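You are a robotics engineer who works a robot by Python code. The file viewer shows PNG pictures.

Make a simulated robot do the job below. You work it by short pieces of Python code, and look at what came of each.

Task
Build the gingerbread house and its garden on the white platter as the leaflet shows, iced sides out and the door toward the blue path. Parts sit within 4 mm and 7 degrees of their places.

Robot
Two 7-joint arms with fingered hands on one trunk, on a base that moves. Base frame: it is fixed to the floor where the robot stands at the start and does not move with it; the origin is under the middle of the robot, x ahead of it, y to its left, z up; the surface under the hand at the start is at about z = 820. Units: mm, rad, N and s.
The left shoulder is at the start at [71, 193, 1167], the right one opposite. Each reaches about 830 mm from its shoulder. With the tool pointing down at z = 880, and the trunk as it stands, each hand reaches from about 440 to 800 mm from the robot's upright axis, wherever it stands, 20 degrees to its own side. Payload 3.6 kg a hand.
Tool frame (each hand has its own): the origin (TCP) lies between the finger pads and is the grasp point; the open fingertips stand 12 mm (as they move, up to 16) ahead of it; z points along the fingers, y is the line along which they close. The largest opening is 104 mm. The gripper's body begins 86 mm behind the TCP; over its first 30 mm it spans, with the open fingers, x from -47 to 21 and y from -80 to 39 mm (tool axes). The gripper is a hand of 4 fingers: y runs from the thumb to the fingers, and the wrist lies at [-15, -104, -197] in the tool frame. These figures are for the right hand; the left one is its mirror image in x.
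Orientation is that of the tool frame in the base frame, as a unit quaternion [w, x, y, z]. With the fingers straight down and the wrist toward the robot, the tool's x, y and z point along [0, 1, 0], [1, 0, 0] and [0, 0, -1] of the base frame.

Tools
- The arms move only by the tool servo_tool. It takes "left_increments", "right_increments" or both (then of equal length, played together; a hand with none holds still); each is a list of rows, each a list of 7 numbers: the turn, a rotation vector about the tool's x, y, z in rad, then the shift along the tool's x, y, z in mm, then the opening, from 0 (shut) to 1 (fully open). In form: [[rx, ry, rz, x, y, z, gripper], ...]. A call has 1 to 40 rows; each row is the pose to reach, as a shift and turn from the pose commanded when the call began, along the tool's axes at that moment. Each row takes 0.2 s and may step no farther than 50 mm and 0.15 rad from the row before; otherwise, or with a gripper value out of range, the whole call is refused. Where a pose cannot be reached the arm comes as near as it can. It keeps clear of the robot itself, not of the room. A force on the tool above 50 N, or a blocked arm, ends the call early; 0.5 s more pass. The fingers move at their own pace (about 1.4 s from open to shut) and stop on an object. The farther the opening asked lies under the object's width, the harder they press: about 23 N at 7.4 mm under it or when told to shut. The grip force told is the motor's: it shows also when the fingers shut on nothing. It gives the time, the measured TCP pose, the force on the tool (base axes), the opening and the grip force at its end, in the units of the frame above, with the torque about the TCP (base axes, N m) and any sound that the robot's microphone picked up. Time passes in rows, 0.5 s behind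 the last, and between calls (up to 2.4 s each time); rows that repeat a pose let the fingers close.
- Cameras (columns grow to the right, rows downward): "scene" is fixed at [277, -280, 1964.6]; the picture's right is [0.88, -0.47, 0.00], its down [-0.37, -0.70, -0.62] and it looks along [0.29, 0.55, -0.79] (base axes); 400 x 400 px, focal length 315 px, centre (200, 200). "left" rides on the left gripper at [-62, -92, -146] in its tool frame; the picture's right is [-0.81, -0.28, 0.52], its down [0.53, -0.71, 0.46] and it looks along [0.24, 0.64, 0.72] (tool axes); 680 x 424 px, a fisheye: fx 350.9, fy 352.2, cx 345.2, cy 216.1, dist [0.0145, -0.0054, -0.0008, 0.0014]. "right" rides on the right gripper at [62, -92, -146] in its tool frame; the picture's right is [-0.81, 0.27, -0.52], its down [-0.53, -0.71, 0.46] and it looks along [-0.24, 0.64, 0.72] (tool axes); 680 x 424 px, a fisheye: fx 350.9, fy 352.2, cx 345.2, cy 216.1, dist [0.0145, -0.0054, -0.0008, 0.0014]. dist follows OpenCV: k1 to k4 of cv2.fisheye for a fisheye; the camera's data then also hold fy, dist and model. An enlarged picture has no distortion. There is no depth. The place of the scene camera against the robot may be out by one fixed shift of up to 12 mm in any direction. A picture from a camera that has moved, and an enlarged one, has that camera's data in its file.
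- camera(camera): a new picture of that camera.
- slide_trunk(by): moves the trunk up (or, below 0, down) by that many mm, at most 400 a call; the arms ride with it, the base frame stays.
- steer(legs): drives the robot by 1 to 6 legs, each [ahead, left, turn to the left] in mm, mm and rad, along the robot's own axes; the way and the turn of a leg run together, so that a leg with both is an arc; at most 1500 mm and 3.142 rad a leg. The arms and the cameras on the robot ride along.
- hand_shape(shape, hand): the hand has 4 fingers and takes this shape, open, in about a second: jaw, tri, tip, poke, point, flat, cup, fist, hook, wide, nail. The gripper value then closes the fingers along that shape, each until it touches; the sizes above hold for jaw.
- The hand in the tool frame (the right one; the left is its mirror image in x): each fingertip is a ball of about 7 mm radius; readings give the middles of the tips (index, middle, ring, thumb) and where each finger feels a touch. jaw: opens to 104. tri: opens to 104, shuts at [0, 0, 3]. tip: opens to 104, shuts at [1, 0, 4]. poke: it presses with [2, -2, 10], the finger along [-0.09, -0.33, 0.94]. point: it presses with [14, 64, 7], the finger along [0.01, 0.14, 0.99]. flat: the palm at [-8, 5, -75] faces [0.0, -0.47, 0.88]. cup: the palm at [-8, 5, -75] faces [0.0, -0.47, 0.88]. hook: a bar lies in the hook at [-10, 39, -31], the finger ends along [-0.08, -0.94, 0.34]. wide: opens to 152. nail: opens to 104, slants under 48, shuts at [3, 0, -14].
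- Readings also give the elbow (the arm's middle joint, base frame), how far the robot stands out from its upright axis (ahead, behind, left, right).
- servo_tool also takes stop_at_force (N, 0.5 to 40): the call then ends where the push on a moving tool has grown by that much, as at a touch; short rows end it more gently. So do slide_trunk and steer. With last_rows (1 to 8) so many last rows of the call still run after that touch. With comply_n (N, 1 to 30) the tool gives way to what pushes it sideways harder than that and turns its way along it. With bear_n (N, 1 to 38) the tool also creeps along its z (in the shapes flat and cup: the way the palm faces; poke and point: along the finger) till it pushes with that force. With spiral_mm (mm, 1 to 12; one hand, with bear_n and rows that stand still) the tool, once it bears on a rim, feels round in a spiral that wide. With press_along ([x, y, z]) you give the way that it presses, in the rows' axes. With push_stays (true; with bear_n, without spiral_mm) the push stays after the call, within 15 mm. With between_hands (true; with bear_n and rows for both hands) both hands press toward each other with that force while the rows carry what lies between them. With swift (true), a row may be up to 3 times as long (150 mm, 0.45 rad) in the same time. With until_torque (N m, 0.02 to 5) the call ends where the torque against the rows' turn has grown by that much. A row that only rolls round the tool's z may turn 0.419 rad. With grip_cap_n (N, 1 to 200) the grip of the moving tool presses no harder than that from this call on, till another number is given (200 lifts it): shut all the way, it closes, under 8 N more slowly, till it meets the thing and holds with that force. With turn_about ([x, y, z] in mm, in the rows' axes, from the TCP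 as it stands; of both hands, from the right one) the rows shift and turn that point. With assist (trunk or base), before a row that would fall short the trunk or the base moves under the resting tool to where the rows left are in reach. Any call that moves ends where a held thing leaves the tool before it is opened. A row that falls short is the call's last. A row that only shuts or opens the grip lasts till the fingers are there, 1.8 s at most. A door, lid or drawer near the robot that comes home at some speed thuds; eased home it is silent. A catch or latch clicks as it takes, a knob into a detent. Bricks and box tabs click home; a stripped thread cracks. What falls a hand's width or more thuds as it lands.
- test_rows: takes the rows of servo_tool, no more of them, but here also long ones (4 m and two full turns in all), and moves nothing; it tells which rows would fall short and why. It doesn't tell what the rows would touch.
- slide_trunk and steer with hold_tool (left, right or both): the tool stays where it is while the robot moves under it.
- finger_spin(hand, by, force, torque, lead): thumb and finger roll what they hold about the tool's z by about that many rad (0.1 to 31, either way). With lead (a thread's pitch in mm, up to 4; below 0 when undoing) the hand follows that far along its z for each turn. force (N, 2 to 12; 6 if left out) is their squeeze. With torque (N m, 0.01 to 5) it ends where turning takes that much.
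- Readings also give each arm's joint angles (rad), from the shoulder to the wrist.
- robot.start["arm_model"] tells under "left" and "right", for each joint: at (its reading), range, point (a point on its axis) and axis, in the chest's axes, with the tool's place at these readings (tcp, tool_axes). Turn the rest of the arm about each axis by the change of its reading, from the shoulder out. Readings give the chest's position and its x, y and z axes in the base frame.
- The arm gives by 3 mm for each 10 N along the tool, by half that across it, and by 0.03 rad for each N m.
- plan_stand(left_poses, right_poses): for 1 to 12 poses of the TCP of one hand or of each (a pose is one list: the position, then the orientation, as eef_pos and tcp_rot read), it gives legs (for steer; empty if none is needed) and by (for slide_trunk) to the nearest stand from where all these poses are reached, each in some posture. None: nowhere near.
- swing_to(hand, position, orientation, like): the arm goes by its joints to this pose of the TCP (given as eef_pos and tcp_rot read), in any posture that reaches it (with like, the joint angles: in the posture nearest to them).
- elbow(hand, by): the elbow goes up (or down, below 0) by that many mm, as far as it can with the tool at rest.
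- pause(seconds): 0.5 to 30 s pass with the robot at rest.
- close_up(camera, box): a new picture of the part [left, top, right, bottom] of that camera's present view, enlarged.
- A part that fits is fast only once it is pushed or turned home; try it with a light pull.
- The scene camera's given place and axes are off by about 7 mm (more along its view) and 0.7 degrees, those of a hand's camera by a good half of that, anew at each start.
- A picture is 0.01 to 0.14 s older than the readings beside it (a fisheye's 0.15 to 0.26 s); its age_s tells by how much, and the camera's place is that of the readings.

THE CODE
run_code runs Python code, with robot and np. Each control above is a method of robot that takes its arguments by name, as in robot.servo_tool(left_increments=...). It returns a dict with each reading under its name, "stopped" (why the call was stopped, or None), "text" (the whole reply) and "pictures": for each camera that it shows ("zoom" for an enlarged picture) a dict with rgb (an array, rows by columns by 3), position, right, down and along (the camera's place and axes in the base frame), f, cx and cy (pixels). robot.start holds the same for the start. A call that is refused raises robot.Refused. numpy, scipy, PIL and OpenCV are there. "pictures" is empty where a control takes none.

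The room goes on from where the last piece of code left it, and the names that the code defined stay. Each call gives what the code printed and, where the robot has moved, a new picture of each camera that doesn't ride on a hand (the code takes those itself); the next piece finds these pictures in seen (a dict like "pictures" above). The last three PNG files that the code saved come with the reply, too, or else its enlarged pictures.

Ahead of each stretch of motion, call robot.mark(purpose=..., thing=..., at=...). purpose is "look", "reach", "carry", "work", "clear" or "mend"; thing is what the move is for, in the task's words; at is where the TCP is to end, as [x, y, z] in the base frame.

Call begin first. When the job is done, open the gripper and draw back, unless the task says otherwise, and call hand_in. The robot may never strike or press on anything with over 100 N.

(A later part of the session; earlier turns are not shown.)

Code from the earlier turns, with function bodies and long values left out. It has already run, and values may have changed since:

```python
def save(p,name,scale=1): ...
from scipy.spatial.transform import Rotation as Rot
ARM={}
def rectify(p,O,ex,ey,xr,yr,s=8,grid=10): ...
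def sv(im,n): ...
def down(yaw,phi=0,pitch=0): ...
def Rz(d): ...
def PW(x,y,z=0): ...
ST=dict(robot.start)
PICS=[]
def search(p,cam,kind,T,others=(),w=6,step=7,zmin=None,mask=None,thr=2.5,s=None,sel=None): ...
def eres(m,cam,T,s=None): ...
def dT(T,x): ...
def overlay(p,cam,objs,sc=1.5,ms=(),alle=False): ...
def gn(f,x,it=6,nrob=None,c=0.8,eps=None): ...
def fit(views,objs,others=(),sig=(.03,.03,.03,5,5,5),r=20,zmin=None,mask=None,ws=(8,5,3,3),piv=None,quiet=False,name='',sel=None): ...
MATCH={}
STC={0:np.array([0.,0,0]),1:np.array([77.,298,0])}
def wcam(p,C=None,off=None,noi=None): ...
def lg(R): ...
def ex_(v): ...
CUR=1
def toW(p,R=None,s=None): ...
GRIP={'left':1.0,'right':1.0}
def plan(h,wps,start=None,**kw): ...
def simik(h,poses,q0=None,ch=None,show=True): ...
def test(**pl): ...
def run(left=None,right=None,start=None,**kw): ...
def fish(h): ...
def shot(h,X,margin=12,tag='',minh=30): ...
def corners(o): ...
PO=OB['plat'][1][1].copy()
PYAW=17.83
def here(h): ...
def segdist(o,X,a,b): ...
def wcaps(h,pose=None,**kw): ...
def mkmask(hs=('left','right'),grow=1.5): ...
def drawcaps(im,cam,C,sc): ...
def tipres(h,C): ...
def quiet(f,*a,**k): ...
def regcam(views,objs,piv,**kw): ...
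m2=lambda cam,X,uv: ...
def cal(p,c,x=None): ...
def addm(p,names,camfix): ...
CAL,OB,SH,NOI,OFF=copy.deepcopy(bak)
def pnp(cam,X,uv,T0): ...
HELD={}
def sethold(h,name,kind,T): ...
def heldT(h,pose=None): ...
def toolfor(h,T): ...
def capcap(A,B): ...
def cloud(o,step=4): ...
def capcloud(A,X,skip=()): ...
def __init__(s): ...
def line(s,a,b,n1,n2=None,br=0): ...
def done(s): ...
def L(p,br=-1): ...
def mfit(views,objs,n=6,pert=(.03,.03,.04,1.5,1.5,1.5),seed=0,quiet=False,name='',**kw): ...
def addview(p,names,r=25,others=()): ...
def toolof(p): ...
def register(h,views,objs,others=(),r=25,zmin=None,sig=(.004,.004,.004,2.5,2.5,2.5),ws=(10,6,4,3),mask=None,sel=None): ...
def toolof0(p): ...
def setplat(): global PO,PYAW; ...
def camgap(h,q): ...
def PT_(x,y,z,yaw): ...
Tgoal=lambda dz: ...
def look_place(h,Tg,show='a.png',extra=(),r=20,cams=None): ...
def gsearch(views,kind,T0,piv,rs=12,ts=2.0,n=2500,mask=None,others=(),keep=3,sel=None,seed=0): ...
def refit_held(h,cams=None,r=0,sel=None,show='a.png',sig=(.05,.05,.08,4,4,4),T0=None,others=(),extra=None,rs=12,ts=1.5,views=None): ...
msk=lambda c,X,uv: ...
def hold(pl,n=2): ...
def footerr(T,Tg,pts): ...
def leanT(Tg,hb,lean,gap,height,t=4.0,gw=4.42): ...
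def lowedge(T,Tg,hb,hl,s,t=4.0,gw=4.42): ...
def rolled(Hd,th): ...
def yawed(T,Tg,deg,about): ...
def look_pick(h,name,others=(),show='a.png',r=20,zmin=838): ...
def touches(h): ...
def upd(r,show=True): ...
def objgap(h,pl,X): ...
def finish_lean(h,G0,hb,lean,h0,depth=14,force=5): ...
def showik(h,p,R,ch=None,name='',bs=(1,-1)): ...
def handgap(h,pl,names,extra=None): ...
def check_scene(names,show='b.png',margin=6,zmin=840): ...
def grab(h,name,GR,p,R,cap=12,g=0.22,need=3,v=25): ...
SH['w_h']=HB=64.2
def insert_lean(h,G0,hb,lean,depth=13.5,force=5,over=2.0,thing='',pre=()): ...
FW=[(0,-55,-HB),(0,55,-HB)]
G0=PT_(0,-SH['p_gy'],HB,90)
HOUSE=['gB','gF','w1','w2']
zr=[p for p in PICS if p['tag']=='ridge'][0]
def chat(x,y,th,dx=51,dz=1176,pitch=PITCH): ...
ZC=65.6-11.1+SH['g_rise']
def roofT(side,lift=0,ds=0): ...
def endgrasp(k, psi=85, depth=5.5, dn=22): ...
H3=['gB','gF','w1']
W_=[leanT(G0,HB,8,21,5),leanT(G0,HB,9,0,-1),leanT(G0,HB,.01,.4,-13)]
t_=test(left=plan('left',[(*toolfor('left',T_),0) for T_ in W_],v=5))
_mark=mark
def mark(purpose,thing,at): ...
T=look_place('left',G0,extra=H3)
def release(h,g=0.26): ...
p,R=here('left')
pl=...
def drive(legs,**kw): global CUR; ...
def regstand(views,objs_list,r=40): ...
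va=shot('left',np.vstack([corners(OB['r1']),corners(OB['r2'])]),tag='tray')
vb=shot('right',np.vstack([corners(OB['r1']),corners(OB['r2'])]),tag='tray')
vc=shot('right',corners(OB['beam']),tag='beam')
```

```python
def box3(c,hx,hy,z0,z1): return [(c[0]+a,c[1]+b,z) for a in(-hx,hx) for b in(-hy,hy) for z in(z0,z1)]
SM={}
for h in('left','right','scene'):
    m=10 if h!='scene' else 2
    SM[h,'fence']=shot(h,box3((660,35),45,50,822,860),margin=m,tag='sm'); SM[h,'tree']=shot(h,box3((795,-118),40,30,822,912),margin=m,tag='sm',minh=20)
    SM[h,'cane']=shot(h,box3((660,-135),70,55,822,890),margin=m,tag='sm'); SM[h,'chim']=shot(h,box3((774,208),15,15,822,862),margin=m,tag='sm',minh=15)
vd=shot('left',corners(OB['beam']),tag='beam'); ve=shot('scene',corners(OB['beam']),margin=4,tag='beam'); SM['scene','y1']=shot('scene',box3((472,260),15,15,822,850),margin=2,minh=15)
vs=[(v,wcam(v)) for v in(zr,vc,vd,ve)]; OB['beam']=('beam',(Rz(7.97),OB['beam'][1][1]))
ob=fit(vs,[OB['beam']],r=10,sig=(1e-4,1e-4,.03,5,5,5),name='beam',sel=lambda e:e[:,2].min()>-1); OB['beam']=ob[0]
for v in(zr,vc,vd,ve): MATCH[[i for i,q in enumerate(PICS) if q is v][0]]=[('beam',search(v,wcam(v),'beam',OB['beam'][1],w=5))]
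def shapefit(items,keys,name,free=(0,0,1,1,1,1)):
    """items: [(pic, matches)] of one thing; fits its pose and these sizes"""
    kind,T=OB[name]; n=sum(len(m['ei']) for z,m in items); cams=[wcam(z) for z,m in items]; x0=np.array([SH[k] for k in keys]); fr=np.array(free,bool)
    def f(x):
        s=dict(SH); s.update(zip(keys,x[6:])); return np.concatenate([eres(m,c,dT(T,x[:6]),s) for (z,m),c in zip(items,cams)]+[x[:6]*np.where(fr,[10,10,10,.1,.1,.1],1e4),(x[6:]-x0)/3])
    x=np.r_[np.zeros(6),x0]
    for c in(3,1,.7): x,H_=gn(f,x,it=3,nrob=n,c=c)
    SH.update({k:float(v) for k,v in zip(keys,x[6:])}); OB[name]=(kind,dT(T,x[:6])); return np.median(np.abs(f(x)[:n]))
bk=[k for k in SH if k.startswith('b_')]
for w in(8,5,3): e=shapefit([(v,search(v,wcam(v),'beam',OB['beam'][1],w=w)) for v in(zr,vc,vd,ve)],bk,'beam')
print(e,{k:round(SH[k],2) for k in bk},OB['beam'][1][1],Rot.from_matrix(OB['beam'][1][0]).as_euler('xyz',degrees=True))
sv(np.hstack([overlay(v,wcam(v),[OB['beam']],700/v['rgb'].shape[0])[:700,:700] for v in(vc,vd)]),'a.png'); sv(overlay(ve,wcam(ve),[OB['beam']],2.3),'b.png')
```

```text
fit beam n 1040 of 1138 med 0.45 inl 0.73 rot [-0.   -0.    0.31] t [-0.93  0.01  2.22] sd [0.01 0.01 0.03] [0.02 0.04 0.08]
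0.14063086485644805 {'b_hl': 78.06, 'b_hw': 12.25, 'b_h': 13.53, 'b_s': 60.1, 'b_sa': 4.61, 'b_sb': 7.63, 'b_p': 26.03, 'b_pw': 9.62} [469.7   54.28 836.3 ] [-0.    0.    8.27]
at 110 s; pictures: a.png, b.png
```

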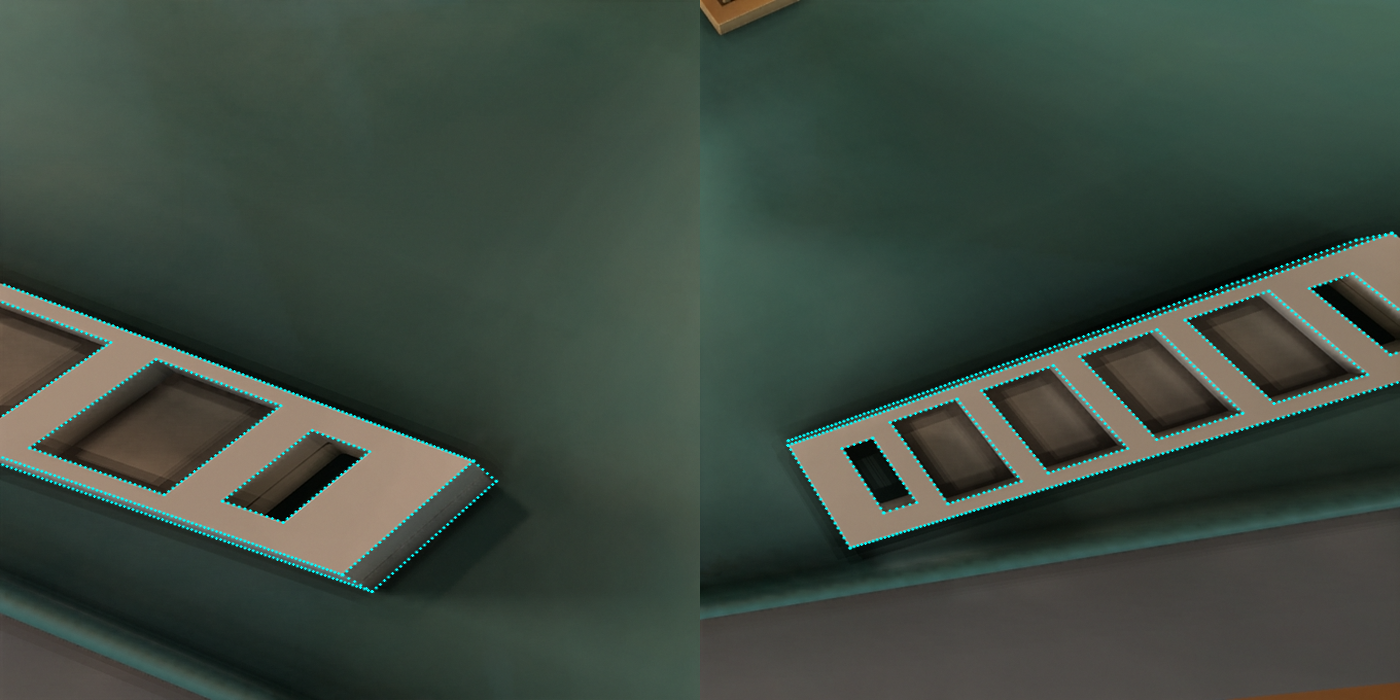

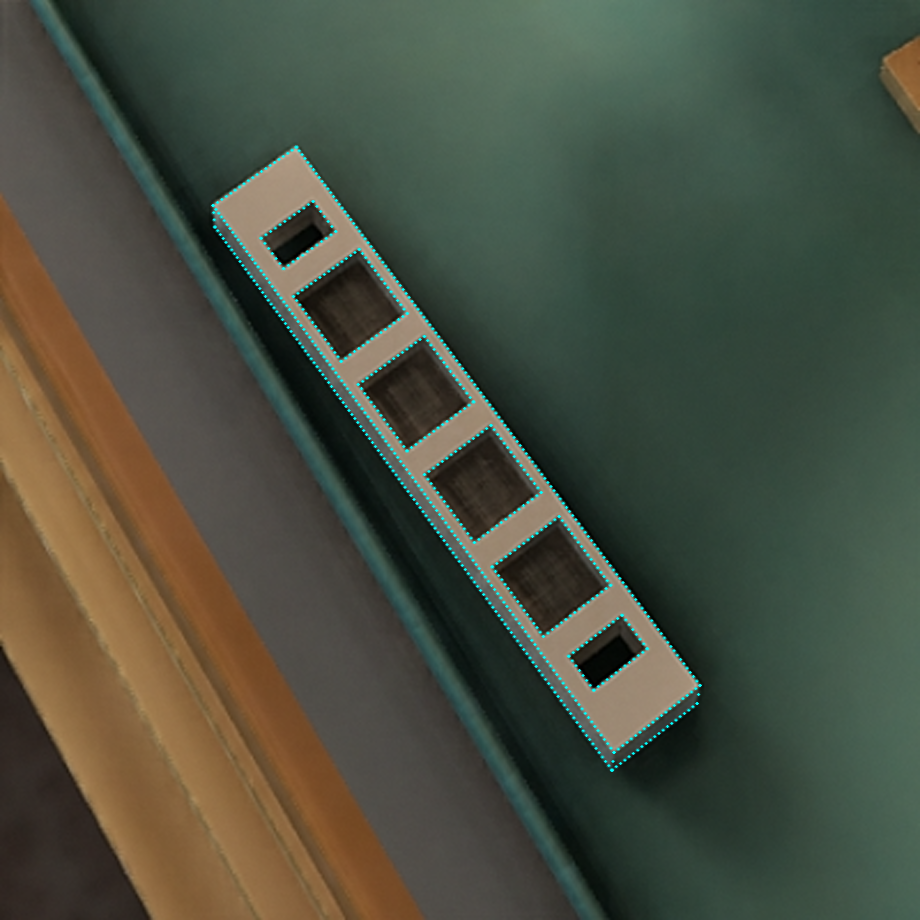

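```python
Tb=OB['beam'][1]; ims=[]
for v in(zr,vd,ve,vc):
    O=np.array([Tb[1][0],Tb[1][1],830.]); c=wcam(v); d=(c['position']-O)@Tb[0]; print(v['cam'],d,'slope dx/dz %.2f'%((d[0]+30)/d[2]))
    im=rectify(c,O,Tb[0][:,0],Tb[0][:,1],(-50,-5),(-75,10),s=8,grid=5); ims.append(np.clip(255*(im/255.)**.6,0,255).astype(np.uint8))
sv(np.hstack(ims),'a.png')
```

```text
right [-154.68  -52.43  374.06] slope dx/dz -0.33
left [ 33.15  60.76 286.16] slope dx/dz 0.22
scene [-238.17 -305.61 1127.72] slope dx/dz -0.18
right [ -38.67 -229.44  364.69] slope dx/dz -0.02
at 110 s; pictures: a.png
```

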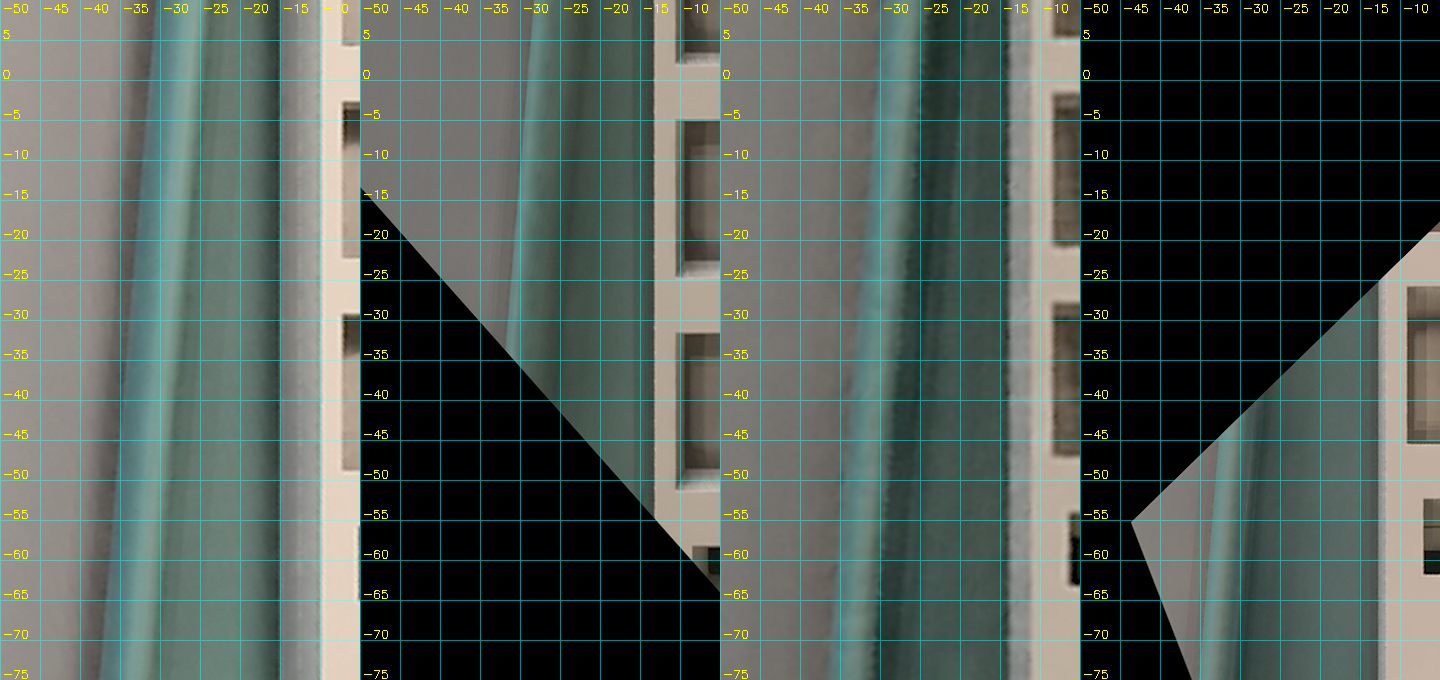

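```python
print(SH)
print(ST.keys())
a=fish('left');b=fish('right')
from PIL import Image
Image.fromarray(np.vstack([a['rgb'],b['rgb']]).astype(np.uint8)).save('now.png')
s=robot.camera(camera='scene')['pictures']['scene']
Image.fromarray(s['rgb'].astype(np.uint8)).resize((1000,1000),Image.BICUBIC).save('sc.png')
```

```text
{'p_back': 75.23770539335888, 'p_front': -165.4317829540443, 'p_hw': 160.46470794005324, 'p_gx': 60.14456851445297, 'p_gy': 56.140260516981094, 'p_gw': 4.416626763145678, 'p_tx': 5.0129867082349655, 'p_ty': 122.31259206470675, 'p_thy': 10.452878676620236, 'p_cx': -80.2070819657528, 'p_cy': 90.24694031212282, 'p_cr': 6.392452215139644, 'p_dx1': -100.27477751977284, 'p_dx2': -140.3595648202829, 'p_dy': 26.083419767295066, 'p_dr': 9.485140454190978, 'p_fx': -143.34475028591064, 'p_fy': 95.22117598002929, 'p_fhy': 40.5131245720579, 'p_b0': -67.01150104068013, 'p_b1': -162.3808984055308, 'p_bw': 11.060539848530512, 't': 4.019297409632414, 'g_hw': 59.6864010437888, 'g_rise': 47.84613542503915, 'g_tw': 11.981081353159585, 'g_hb': 65.6, 'tab_w': 6.738496914298442, 'tab_h': 11.154369521272832, 'tab_c': 2.7542367402759265, 'tab_s': 33.76811795225671, 'tab_t': 3.553043570305813, 'i_w': 55.206976226913135, 'i_e': -2.9490271223935363, 'i_t': 42.25272351455279, 'i_tw': 9.98469174819512, 'i_b': -50.6, 'i_h': 1.2535841646626764, 'w_hl': 54.83935889816912, 'w_h': 64.2, 'wi_y': 26.035595286461835, 'wi_z': -29.618883431420418, 'wi_hy': 13.342255461700832, 'wi_hz': 13.32258448253714, 'r_hl': 78.04904420942222, 'r_h': 84.0, 'r_t': 3.494636149429963, 'r_hy': 60.134057199370226, 'r_hz': 31.47387521169241, 'r_a': 4.9523078268001255, 'r_b': 7.756245994357639, 'b_hl': 78.05629221396251, 'b_hw': 12.247376366893937, 'b_h': 13.532389370711934, 'b_s': 60.104381058928354, 'b_sa':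 4.609051197922028, 'b_sb': 7.627877387955527, 'b_p': 26.0290612374807, 'b_pw': 9.618147624828902, 'r_p': 20.05387553429055, 'r_z0': 12.004333553229273, 'r_dz': 19.057721911793845, 'w_s': np.float64(47.56883339171479)}
dict_keys(['stopped', 'text', 'clock', 'left_eef_pos', 'left_tcp_rot', 'left_contact_force', 'left_ft_torque', 'left_gripper_width', 'left_grip_force', 'left_shape', 'left_fingertips', 'left_joint angles', 'left_elbow', 'right_eef_pos', 'right_tcp_rot', 'right_contact_force', 'right_ft_torque', 'right_gripper_width', 'right_grip_force', 'right_shape', 'right_fingertips', 'right_joint angles', 'right_elbow', 'trunk travel left (down, up)', 'robot x, y, heading', 'stands out', 'chest position', 'chest axes', 'pictures', 'arm_model', "right joints allow a turn about the tool's z of", "left joints allow a turn about the tool's z of", 'left_mean force', 'right_mean force', 'stopped in row 12 (left hand)', 'stopped in row 10 (left hand)', 'right hand out of reach, approached as far as the arm can'])
at 110 s; pictures: now.png, sc.png
```

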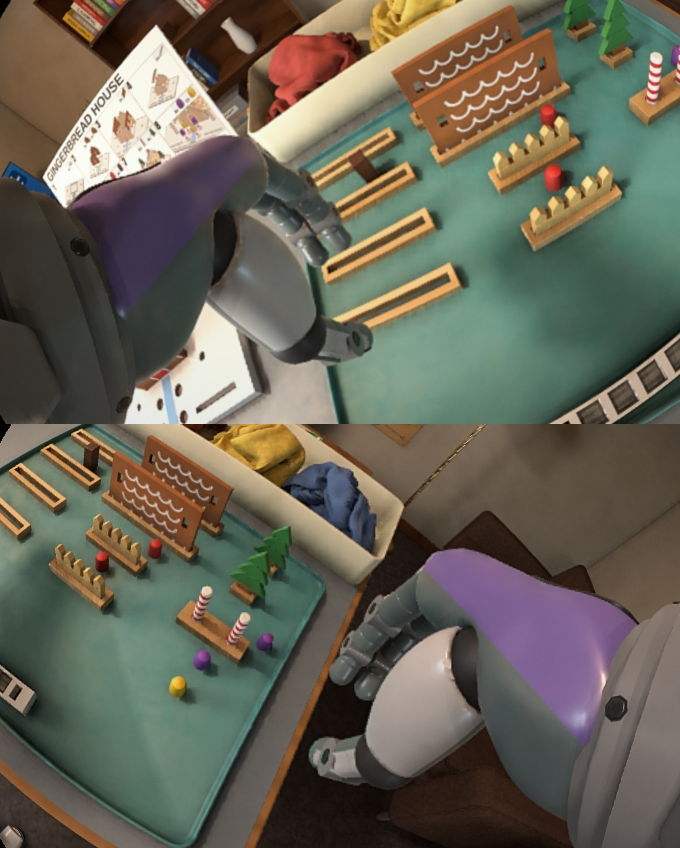

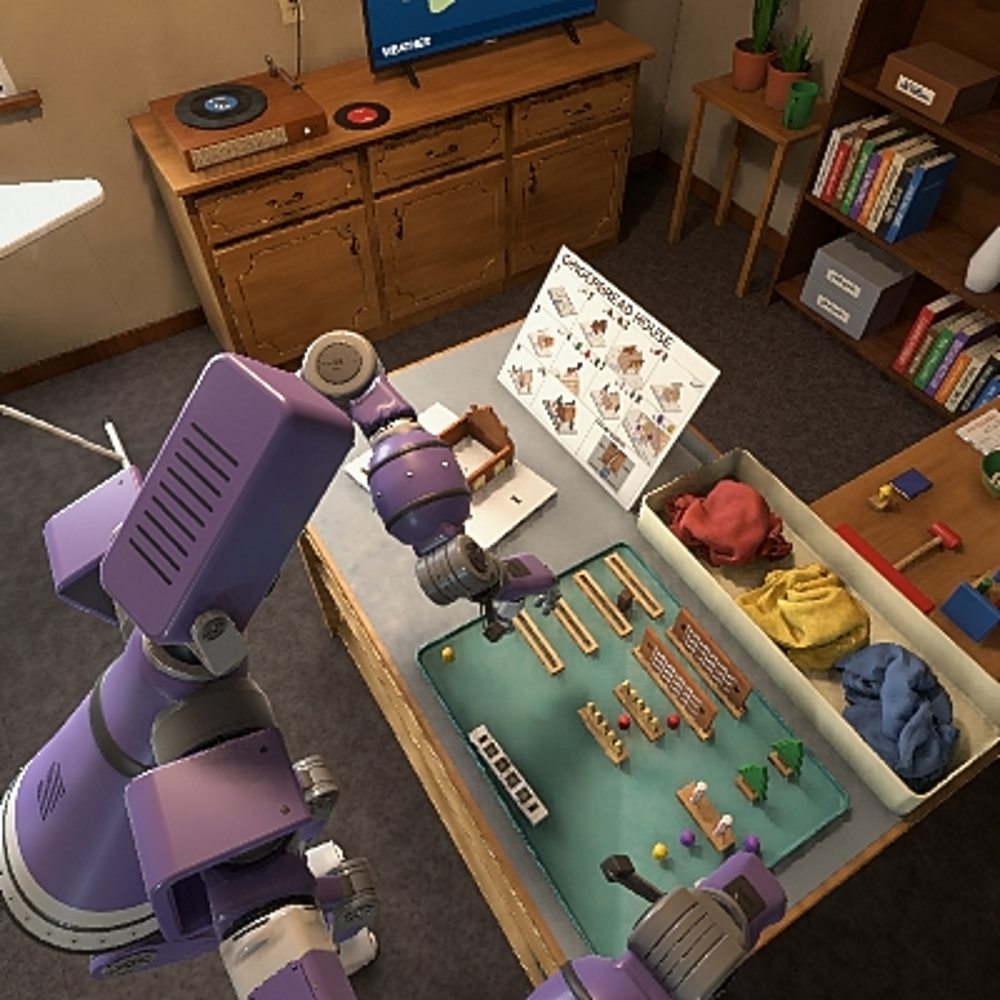

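```python
look_place.sel=None
z1=shot('scene',corners(OB['beam']),margin=10)
z2=shot('left',corners(OB['beam']),margin=20)
z3=shot('right',corners(OB['beam']),margin=30)
for z,n in((z1,'a.png'),(z2,'b.png'),(z3,'c.png')):
    print(z['rgb'].shape)
    sv(overlay(z,wcam(z),[OB['beam']],1.3),n)
print(ST['text'])
```

```text
(400, 400, 3)
(680, 680, 3)
(680, 680, 3)
clock: 0.0
left_eef_pos: [438.8, 382.1, 1108.2]
left_tcp_rot: [-0.001, 0.707, 0.707, 0.0]
left_contact_force: [0.2, -1.1, -0.2]
left_ft_torque: [-0.03, 0.03, 0.0]
left_gripper_width: 103.5
left_grip_force: 0.0
left_shape: jaw
left_fingertips: [[-5.8, 58.2, 2.8], [10.8, 59.6, 4.4], [28.6, 60.5, -0.1], [0.1, -58.6, 2.7]]
left_joint angles: [1.056, 1.377, 0.056, 2.053, 1.386, -1.634, 0.461]
left_elbow: [125.3, 500.1, 1130.7]
right_eef_pos: [412.5, -80.8, 1061.6]
right_tcp_rot: [0.0, 0.707, 0.707, 0.0]
right_contact_force: [-0.2, -0.2, 0.9]
right_ft_torque: [0.0, -0.01, 0.02]
right_gripper_width: 103.8
right_grip_force: 0.0
right_shape: jaw
right_fingertips: [[5.8, 57.9, 2.9], [-11.0, 59.1, 4.0], [-27.3, 58.7, 0.0], [-0.1, -58.8, 2.7]]
right_joint angles: [1.969, 0.667, -1.086, 2.402, -1.988, 1.957, -1.63]
right_elbow: [333.1, -363.7, 1154.7]
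trunk travel left (down, up): [-400.0, 136.0]
robot x, y, heading: [0.5, 3.3, -0.001]
stands out: [515.0, 260.0, 569.0, 438.0]
chest position: [54.2, -0.9, 1175.9]
chest axes: [[0.8808, 0.0, -0.4734], [0.0, 1.0, 0.0], [0.4734, 0.0, 0.8808]]
at 110 s; pictures: a.png, b.png, c.png
```

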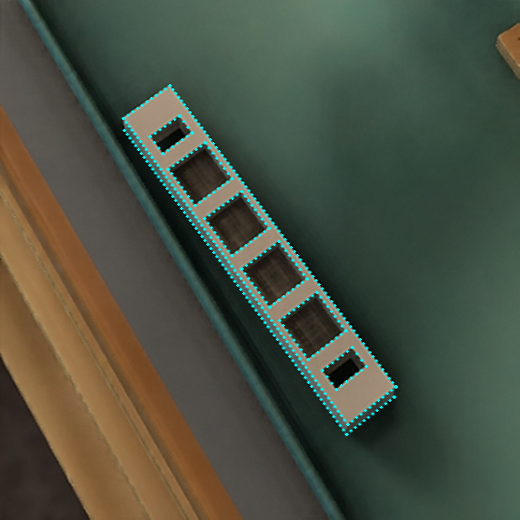

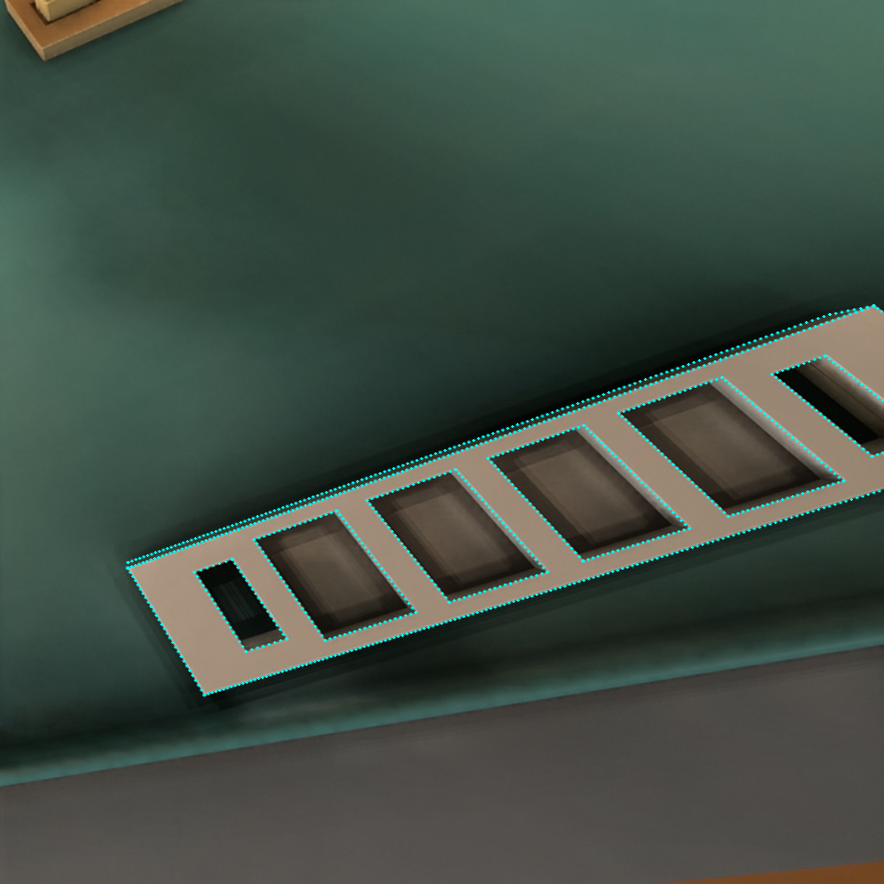

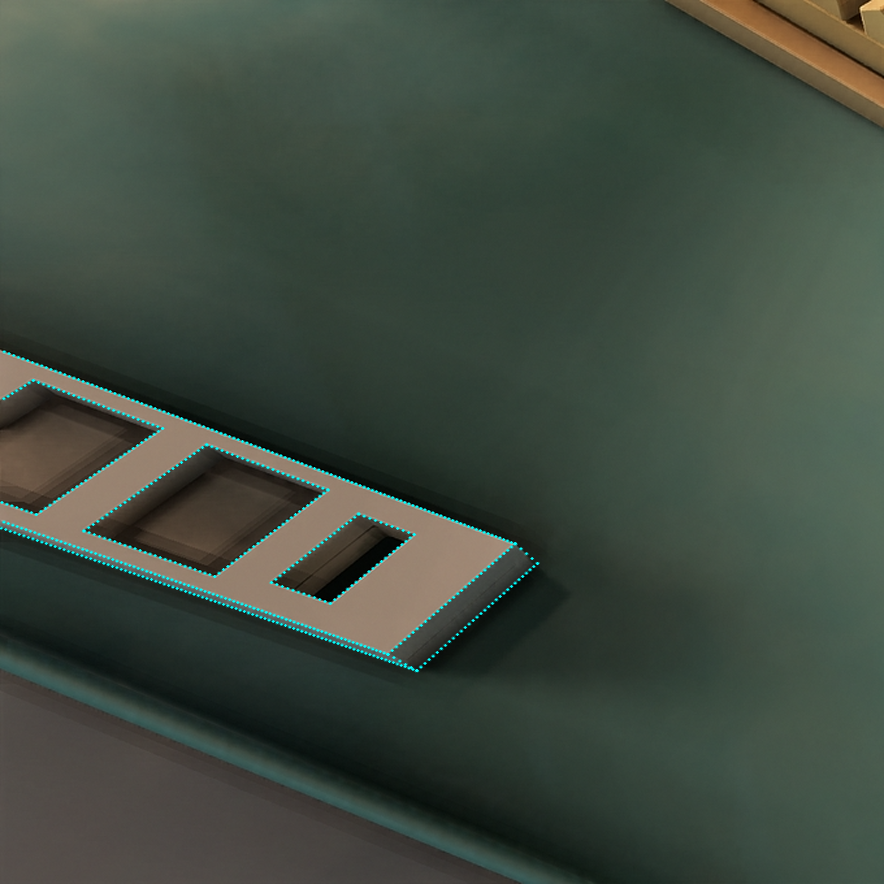

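```python
print(ST['left_fingertips'],ST['left_gripper_width'],ST['right_fingertips'],ST['right_gripper_width'])
Tb=OB['beam'][1]
byaw=Rot.from_matrix(Tb[0]).as_euler('xyz',degrees=True); print(byaw,Tb[1])
print(down(0),down(0,0,10),down(0,10,0))
for ph in (0,):
  for yy in(-30,-40):
    p=Tb[0]@np.array([0,yy,0])+Tb[1]
    showik('left',p,down(byaw[2],ph),name='pick %d'%yy)
    showik('left',PW(yy,0,ZC+13.5),down(PYAW-90,ph),name='place')
print(np.array(ST['left_joint angles']),ARM['left']['rng'].T)
import dis
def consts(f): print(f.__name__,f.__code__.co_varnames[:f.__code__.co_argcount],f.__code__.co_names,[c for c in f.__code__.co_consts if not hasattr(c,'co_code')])
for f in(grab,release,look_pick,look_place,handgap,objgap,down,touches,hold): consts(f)
```

```text
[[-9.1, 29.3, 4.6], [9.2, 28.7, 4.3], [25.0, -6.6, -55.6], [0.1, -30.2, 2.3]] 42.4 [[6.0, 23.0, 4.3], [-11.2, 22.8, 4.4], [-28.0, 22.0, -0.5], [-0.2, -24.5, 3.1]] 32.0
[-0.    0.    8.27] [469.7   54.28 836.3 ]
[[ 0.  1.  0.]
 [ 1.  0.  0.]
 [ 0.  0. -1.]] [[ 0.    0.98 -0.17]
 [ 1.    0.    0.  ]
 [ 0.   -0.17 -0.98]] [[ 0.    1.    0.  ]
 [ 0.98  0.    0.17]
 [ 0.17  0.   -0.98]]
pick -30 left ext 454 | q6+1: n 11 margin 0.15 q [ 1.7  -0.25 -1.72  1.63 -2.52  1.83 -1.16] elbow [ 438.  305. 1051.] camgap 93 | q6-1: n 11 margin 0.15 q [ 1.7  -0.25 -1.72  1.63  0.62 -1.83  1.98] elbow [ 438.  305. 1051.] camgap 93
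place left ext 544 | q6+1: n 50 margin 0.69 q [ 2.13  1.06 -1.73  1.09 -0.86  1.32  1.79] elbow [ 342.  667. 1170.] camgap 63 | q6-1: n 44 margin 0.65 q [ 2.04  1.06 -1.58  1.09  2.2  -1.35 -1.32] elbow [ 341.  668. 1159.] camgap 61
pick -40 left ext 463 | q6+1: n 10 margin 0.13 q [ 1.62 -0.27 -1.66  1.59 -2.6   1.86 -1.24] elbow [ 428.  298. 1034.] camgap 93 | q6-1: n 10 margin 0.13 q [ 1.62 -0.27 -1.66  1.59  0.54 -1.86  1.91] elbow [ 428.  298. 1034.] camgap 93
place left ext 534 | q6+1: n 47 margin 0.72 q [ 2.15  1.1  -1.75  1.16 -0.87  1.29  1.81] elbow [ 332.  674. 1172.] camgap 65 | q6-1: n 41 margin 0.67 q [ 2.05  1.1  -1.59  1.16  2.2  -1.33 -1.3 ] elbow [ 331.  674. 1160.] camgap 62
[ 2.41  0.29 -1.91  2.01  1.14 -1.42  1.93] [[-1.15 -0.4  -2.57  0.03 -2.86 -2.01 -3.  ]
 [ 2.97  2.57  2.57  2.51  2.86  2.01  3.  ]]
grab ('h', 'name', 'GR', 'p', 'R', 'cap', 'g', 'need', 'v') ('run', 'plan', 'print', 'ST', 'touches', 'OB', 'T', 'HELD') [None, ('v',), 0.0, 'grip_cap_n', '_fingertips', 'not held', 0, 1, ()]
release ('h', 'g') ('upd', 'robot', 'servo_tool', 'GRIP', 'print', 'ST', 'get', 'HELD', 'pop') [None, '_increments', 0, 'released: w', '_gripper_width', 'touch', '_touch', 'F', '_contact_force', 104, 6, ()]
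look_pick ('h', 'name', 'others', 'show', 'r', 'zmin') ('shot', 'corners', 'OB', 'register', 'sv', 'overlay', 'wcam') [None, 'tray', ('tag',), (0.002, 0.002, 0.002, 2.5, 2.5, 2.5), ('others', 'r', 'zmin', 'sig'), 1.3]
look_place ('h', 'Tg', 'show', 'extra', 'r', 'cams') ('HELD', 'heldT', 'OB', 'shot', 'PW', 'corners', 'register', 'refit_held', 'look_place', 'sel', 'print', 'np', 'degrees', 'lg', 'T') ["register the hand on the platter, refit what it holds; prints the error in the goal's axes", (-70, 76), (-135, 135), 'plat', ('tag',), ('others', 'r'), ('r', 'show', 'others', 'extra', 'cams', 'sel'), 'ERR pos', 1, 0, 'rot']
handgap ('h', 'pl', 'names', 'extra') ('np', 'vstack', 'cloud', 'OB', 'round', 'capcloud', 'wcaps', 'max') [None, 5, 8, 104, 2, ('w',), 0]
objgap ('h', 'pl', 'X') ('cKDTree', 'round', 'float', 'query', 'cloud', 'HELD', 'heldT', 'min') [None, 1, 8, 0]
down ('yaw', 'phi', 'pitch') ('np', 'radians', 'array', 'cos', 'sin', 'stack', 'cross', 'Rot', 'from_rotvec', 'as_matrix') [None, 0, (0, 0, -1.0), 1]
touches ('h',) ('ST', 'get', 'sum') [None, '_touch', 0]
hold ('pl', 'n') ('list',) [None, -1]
at 110 s; pictures: none, as the robot has not moved
```

```python
Rp=down(byaw[2],2.5)
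def BL(x,y,z): return OB['beam'][1][0]@np.array([x,y,z],float)+OB['beam'][1][1]
pl=hold(plan('left',[(BL(3.5,-8,60),Rp,0.33,40),(BL(3.5,-8,26),Rp,0.33)],v=40))
simik('left',pl); t=test(left=pl)
print(len(pl))
if 'fall short' not in t or 'no row' in t.lower() or 'all' in t.lower(): pass
print(t)
```

```text
left n 11 err 0.0 0.000 margin 0.14 step 0.10 elbow z>=1134 q [ 2.   -0.25 -1.85  1.72  0.94 -1.72  2.15] elbow [ 458.  304. 1134.] wrist [ 370.   38. 1060.] ext 436
every row is in reach
11
every row is in reach
left fingertips at the last pose, as now bent (base frame): [[504.0, 43.0, 858.0], [502.0, 60.0, 859.0], [464.0, 69.0, 920.0], [445.0, 43.0, 860.0]]
at 110 s; pictures: scene
```

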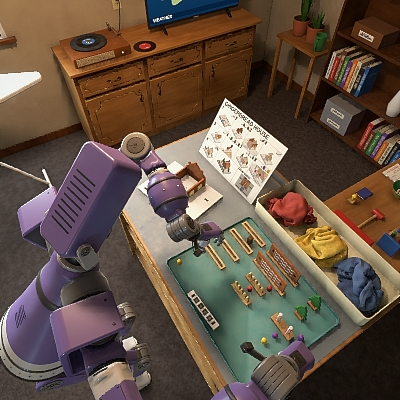

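```python
mark('reach','ridge beam',BL(11.5,-8,-0.6))
run(left=pl)
look_pick('left','beam',zmin=824)
print(ST['left_fingertips'],ST['left_gripper_width'])
p,R=here('left'); print((p-OB['beam'][1][1])@OB['beam'][1][0],np.degrees(lg(R@Rp.T)))
a=fish('left'); sv(a['rgb'],'b.png')
```

```text
t 111.9 rows 11 stopped: None left_mean force: [0.14, -0.26, -0.27] | right_mean force: [-0.02, 0.2, 0.41] | left joints allow a turn about the tool's z of: [3.316, -0.524]
left pos [474.42  46.65 863.08] F [0.9, 0.3, 0.1] T [0.01, 0.02, 0.0] w 35.3 gf 0.1 q [ 1.87 -0.23 -1.76  1.72  0.82 -1.82  2.07] elb [456.5, 309.8, 1098.6]
   off target [ 0.1  -0.21  0.78] [-0.17 -0.12  0.11]
register left n 242 inl 0.95 hand is off its reading by [-0.6  -2.47 -1.77] [-0.03  0.03  0.01]
[[-9.2, 24.4, 4.2], [9.8, 24.8, 4.0], [24.7, -7.1, -54.8], [-0.6, -24.9, 3.1]] 35.3
[  2.62 -10.59  25.01] [-0.2  -0.09  0.12]
at 112 s; pictures: scene, a.png, b.png
```

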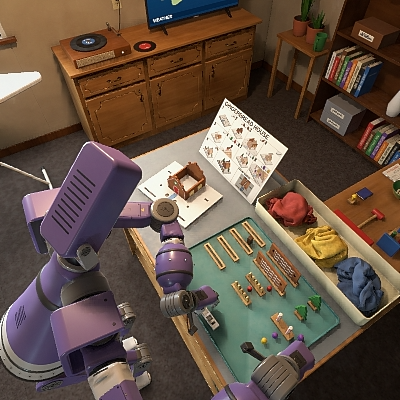

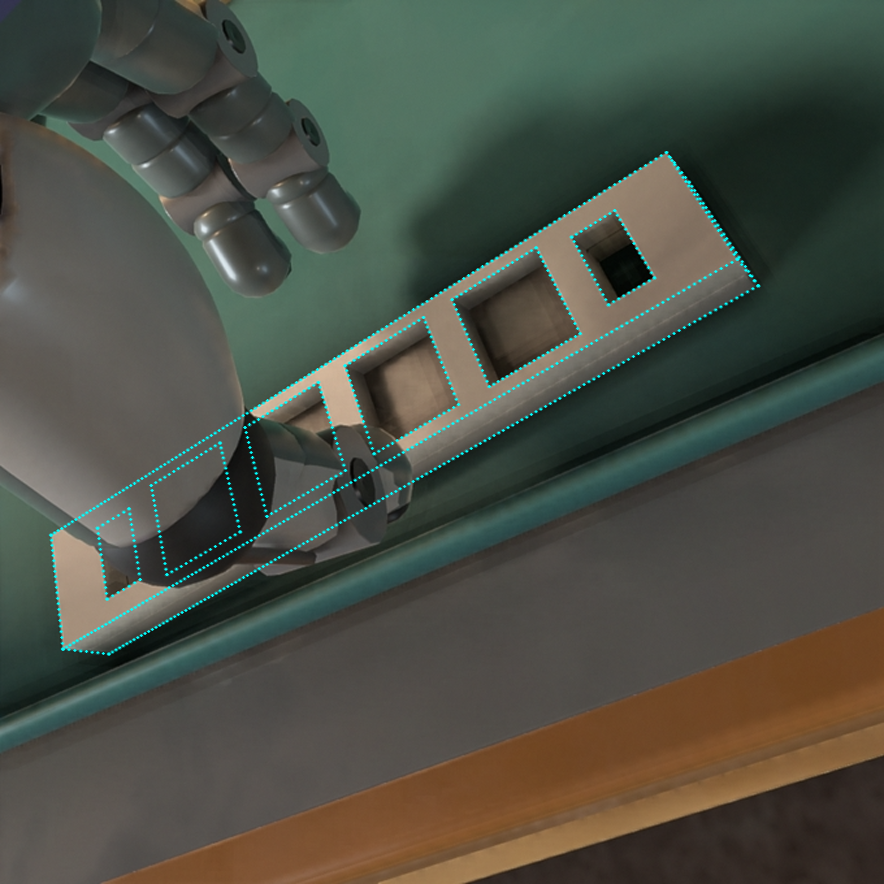

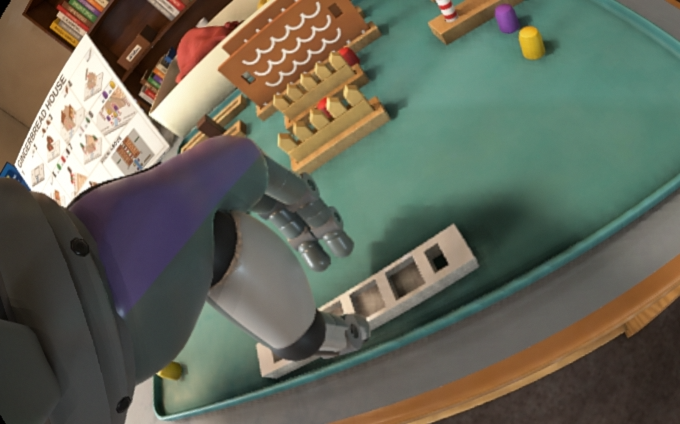

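```python
pl=plan('left',[(BL(4.3,-8,6.2),Rp,0.33,2),(BL(10,-8,3.5),Rp,0.33,1.5),(BL(11.5,-8,0),Rp,0.33)],v=7,acc=1,dec=2)
print([((p-OB['beam'][1][1])@OB['beam'][1][0]).round(1).tolist() for p,R,g in pl])
r=run(left=pl,stop_at_force=6)
if r['stopped'] is None:
    r=upd(robot.servo_tool(left_increments=[[0,0,0,0,0,0,0.0]],grip_cap_n=12)); GRIP['left']=0.0
    print(r['text'])
    p,R=here('left')
    T0=(OB['beam'][1][0],BL(11.5,0,0))
    sethold('left','beam','beam',T0)
    z=shot('left',corners(('beam',T0)),margin=25); sv(overlay(z,wcam(z),[('beam',T0)],1.3),'a.png')
```

```text
[[2.9, -10.1, 21.8], [3.5, -9.3, 15.5], [4.0, -8.4, 9.2], [7.6, -8.0, 4.6], [10.9, -8.0, 1.4], [11.5, -8.0, 0.0]]
t 113.7 rows 6 stopped: None left joints allow a turn about the tool's z of: [3.316, -0.698]
left pos [482.75  51.95 837.34] F [0.8, 0.7, 0.2] T [-0.01, 0.05, 0.0] w 35.3 gf 0.0 q [ 1.7  -0.18 -1.7   1.68  0.64 -1.86  1.94] elb [444.4, 324.0, 1050.8]
   off target [0.51 3.93 1.04] [0.07 0.43 0.11]
clock: 115.2
left_eef_pos: [481.9, 51.2, 836.8]
left_tcp_rot: [-0.018, 0.654, 0.757, 0.011]
left_contact_force: [0.6, -0.7, 0.2]
left_mean force: [-0.18, -0.03, -0.02]
left_ft_torque: [-0.03, 0.01, 0.03]
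left_gripper_width: 20.7
left_grip_force: 12.3
left_shape: tri
left_fingertips: [[-8.8, 18.1, 3.4], [8.9, 15.8, 3.9], [25.3, -6.7, -59.9], [-0.6, -18.6, 3.4]]
left_touch: [[-8.5, 13.0, 2.7], [8.4, 10.5, 4.1], -, [-0.3, -12.7, 2.9]]
left_joint angles: [1.705, -0.185, -1.703, 1.686, 0.639, -1.862, 1.946]
left_elbow: [444.4, 324.0, 1050.8]
right_eef_pos: [558.5, -232.6, 1051.8]
right_tcp_rot: [0.001, 0.672, 0.74, -0.002]
right_contact_force: [0.6, 0.0, -0.1]
right_mean force: [0.15, -0.1, 0.14]
right_ft_torque: [0.01, 0.05, -0.03]
right_gripper_width: 32.0
right_grip_force: 0.1
right_shape: jaw
right_fingertips: [[6.0, 23.0, 4.3], [-11.2, 22.8, 4.4], [-28.0, 22.0, -0.5], [-0.2, -24.5, 3.1]]
right_joint angles: [1.854, 1.621, -1.084, 1.827, -1.573, 1.19, -3.014]
right_elbow: [181.2, -287.8, 1172.7]
left joints allow a turn about the tool's z of: [3.316, -0.698]
trunk travel left (down, up): [-396.0, 140.0]
robot x, y, heading: [93.8, 220.1, 0.003]
stands out: [525.0, 260.0, 260.0, 571.0]
chest position: [147.0, 216.2, 1171.5]
chest axes: [[0.8779, 0.0013, -0.4789], [-0.0014, 1.0, 0.0], [0.4789, 0.0007, 0.8779]]
at 115 s; pictures: scene, a.png
```

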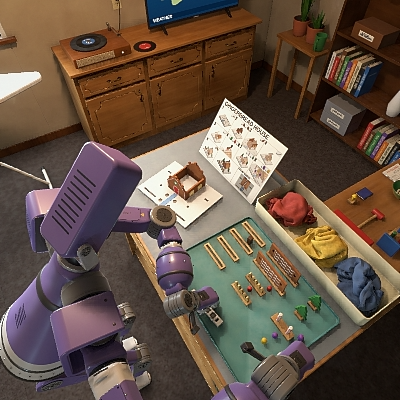

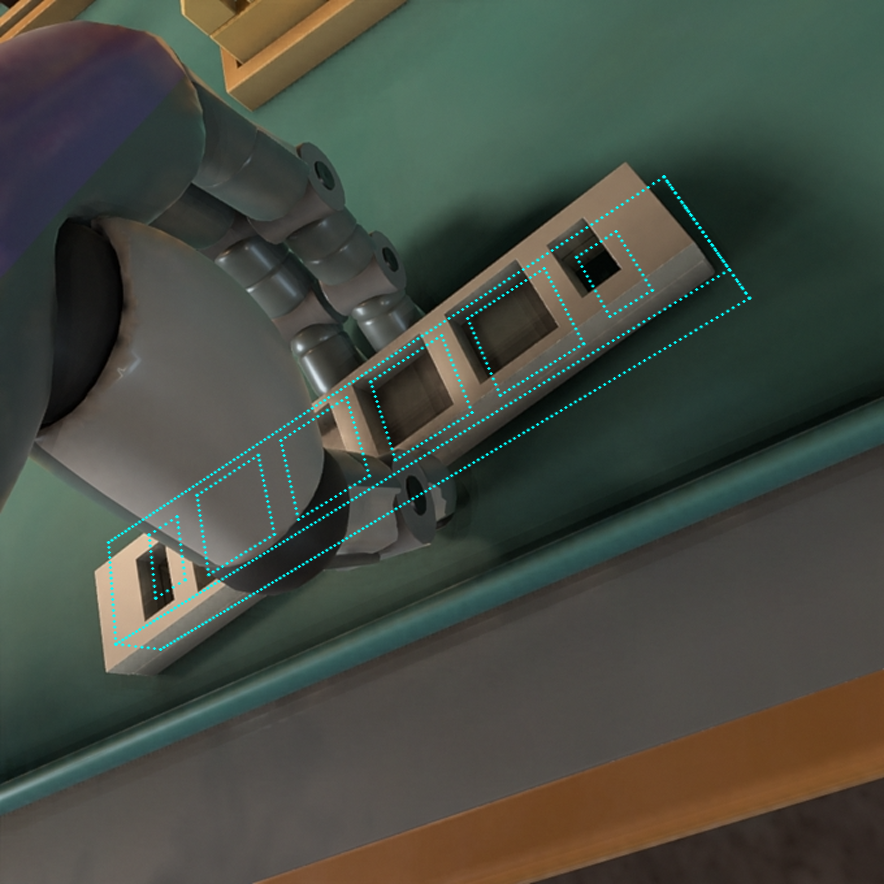

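```python
T0=(Rz(7)@OB['beam'][1][0] if Rz(7).shape==(3,3) else None,BL(11.5,2,0))
print(Rot.from_matrix(T0[0]).as_euler('xyz',degrees=True))
T=refit_held('left',cams=['left','right'],T0=T0,rs=16,ts=2.5,sig=(.15,.15,.15,4,4,4))
```

```text
[-0.    0.   15.27]
fit held beam n 433 of 495 med 0.57 inl 0.82 rot [ 0.   -0.01 -0.  ] t [-0.  0.  0.] sd [0.13 0.32 0.07] [0.06 0.1  0.15]
   in tool [ 5.23 -0.92 -2.23] turned in hand by [ 1.22  0.13 -4.78] world [480.85  56.74 839.61] [ 0.21  0.99 13.1 ]
at 115 s; pictures: a.png
```

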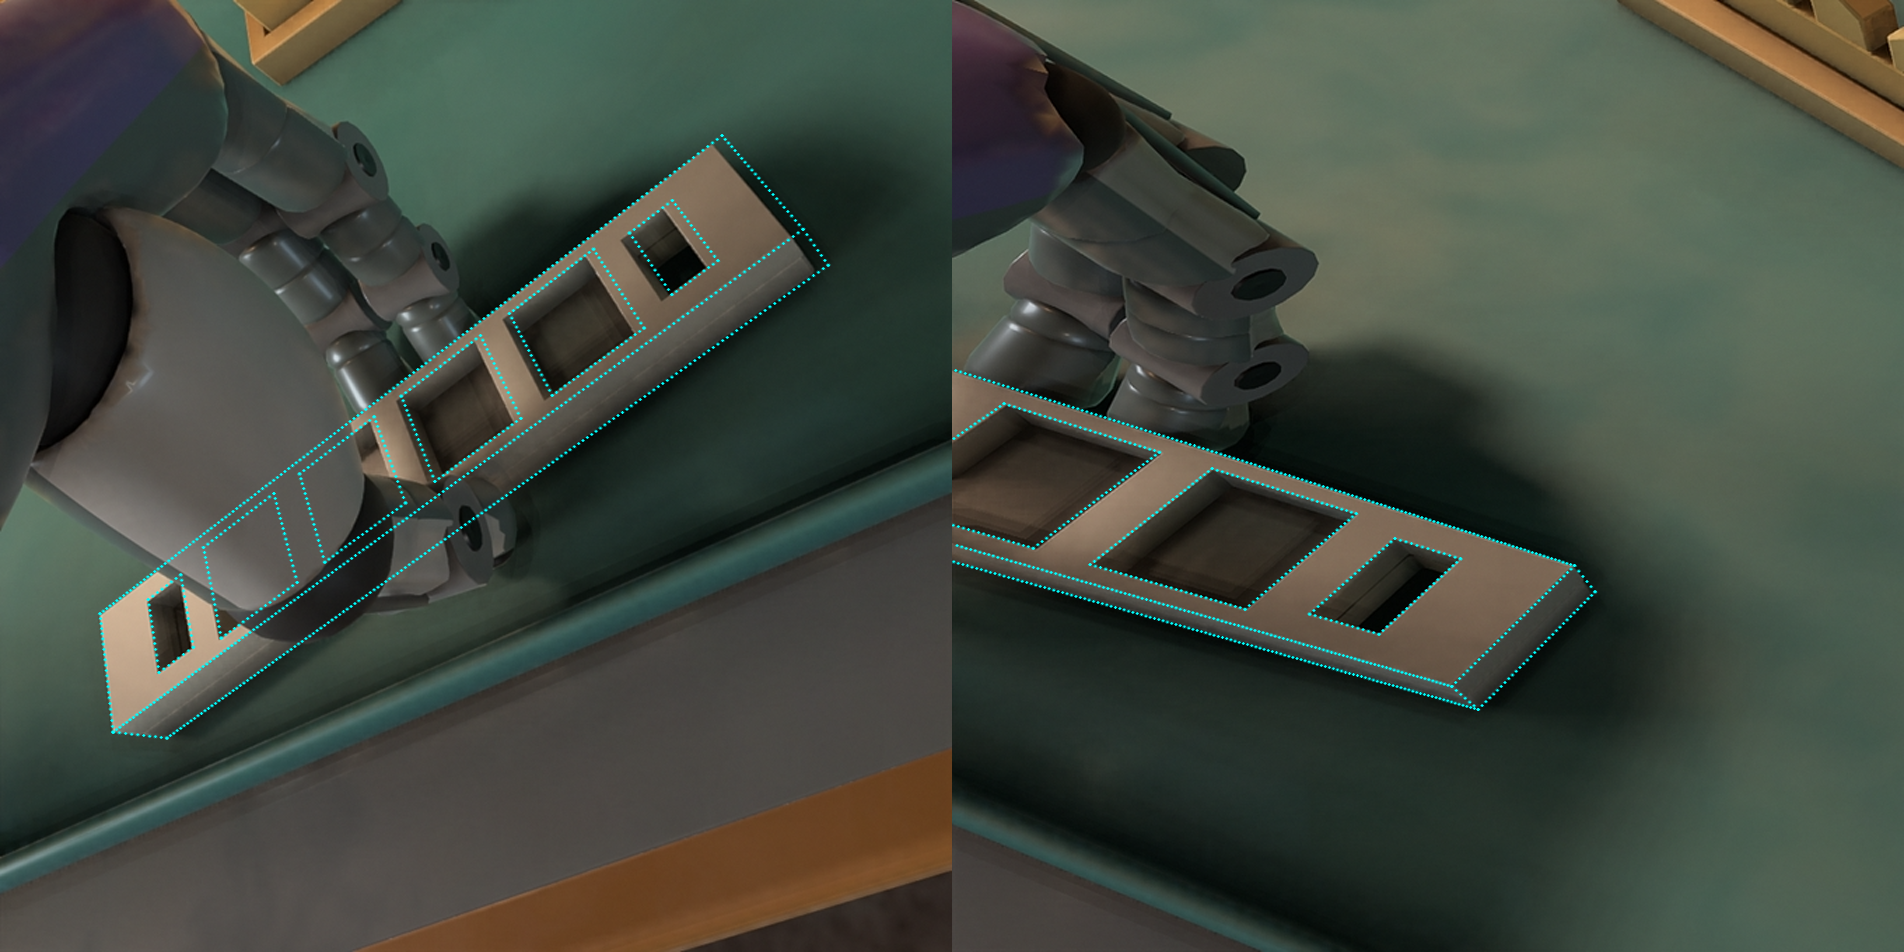

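```python
T=refit_held('left',cams=['left'],rs=5,ts=1.5,sig=(.1,.1,.1,4,4,4))
for n in HOUSE: 
    R_g,t_g=OB[n][1]; print(n,((t_g-PO)@Rz(PYAW)).round(2),Rot.from_matrix(Rz(PYAW).T@R_g).as_euler('xyz',degrees=True))
print(ZC,PO,PYAW)
Tg=PT_(0,0,ZC+SH['b_h'],-90); print(Rot.from_matrix(Tg[0]).as_euler('xyz',degrees=True),Tg[1])
def up(T,dz): return (T[0],T[1]+[0,0,dz])
pg,Rg=toolfor('left',up(Tg,19)); print(pg,Rg)
p,R=here('left')
pl=hold(plan('left',[(p+[0,0,70],R,0.0,45),(p+[45,130,165],ex_(lg(Rg@R.T)*0.25)@R,0.0,90),(pg+[0,0,32],Rg,0.0,28),(pg,Rg,0.0)],v=42))
q=simik('left',pl); test(left=pl); print(camgap('left',q))
X=np.vstack([cloud(OB[n]) for n in HOUSE+['r1']]); print(objgap('left',pl,X)); print(handgap('left',pl,HOUSE))
```

```text
fit held beam n 219 of 223 med 0.14 inl 0.99 rot [-0. -0. -0.] t [-0.   -0.    0.01] sd [0.24 0.41 0.14] [0.17 0.11 0.28]
   in tool [ 7.4   0.1  -0.33] turned in hand by [ 0.08 -0.18 -0.  ] world [481.52  59.11 837.8 ] [ 0.03  1.09 13.11]
gB [60.14 -0.   54.3 ] [  0.   0. 180.]
gF [-60.14   0.    54.5 ] [0. 0. 0.]
w1 [-0.   56.14 53.2 ] [  0.   0. -90.]
w2 [  0.   -56.14  53.2 ] [ 0.  0. 90.]
102.34613542503914 [675.3  595.69 837.42] 17.613995166746317
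[  0.     0.   -72.39] [675.3  595.69 953.3 ]
[668.09 594.14 971.63] [[ 0.97  0.22  0.05]
 [ 0.22 -0.97 -0.  ]
 [ 0.05  0.01 -1.  ]]
left n 21 err 0.0 0.000 margin 0.19 step 0.33 elbow z>=1098 q [ 1.89  0.95 -1.17  0.91  1.97 -1.55 -1.4 ] elbow [ 367.  648. 1137.] wrist [ 650.  700. 1168.] ext 565
every row is in reach
49.11740797398851
[241, 241, 238, 233, 226, 221, 221, 224, 185, 149, 118, 95, 81, 73, 59, 41, 33, 14, 8, 8, 8]
[443, 443, 430, 406, 380, 354, 325, 291, 255, 218, 179, 142, 108, 80, 61, 49, 49, 39, 36, 36, 36]
at 115 s; pictures: scene, a.png
```

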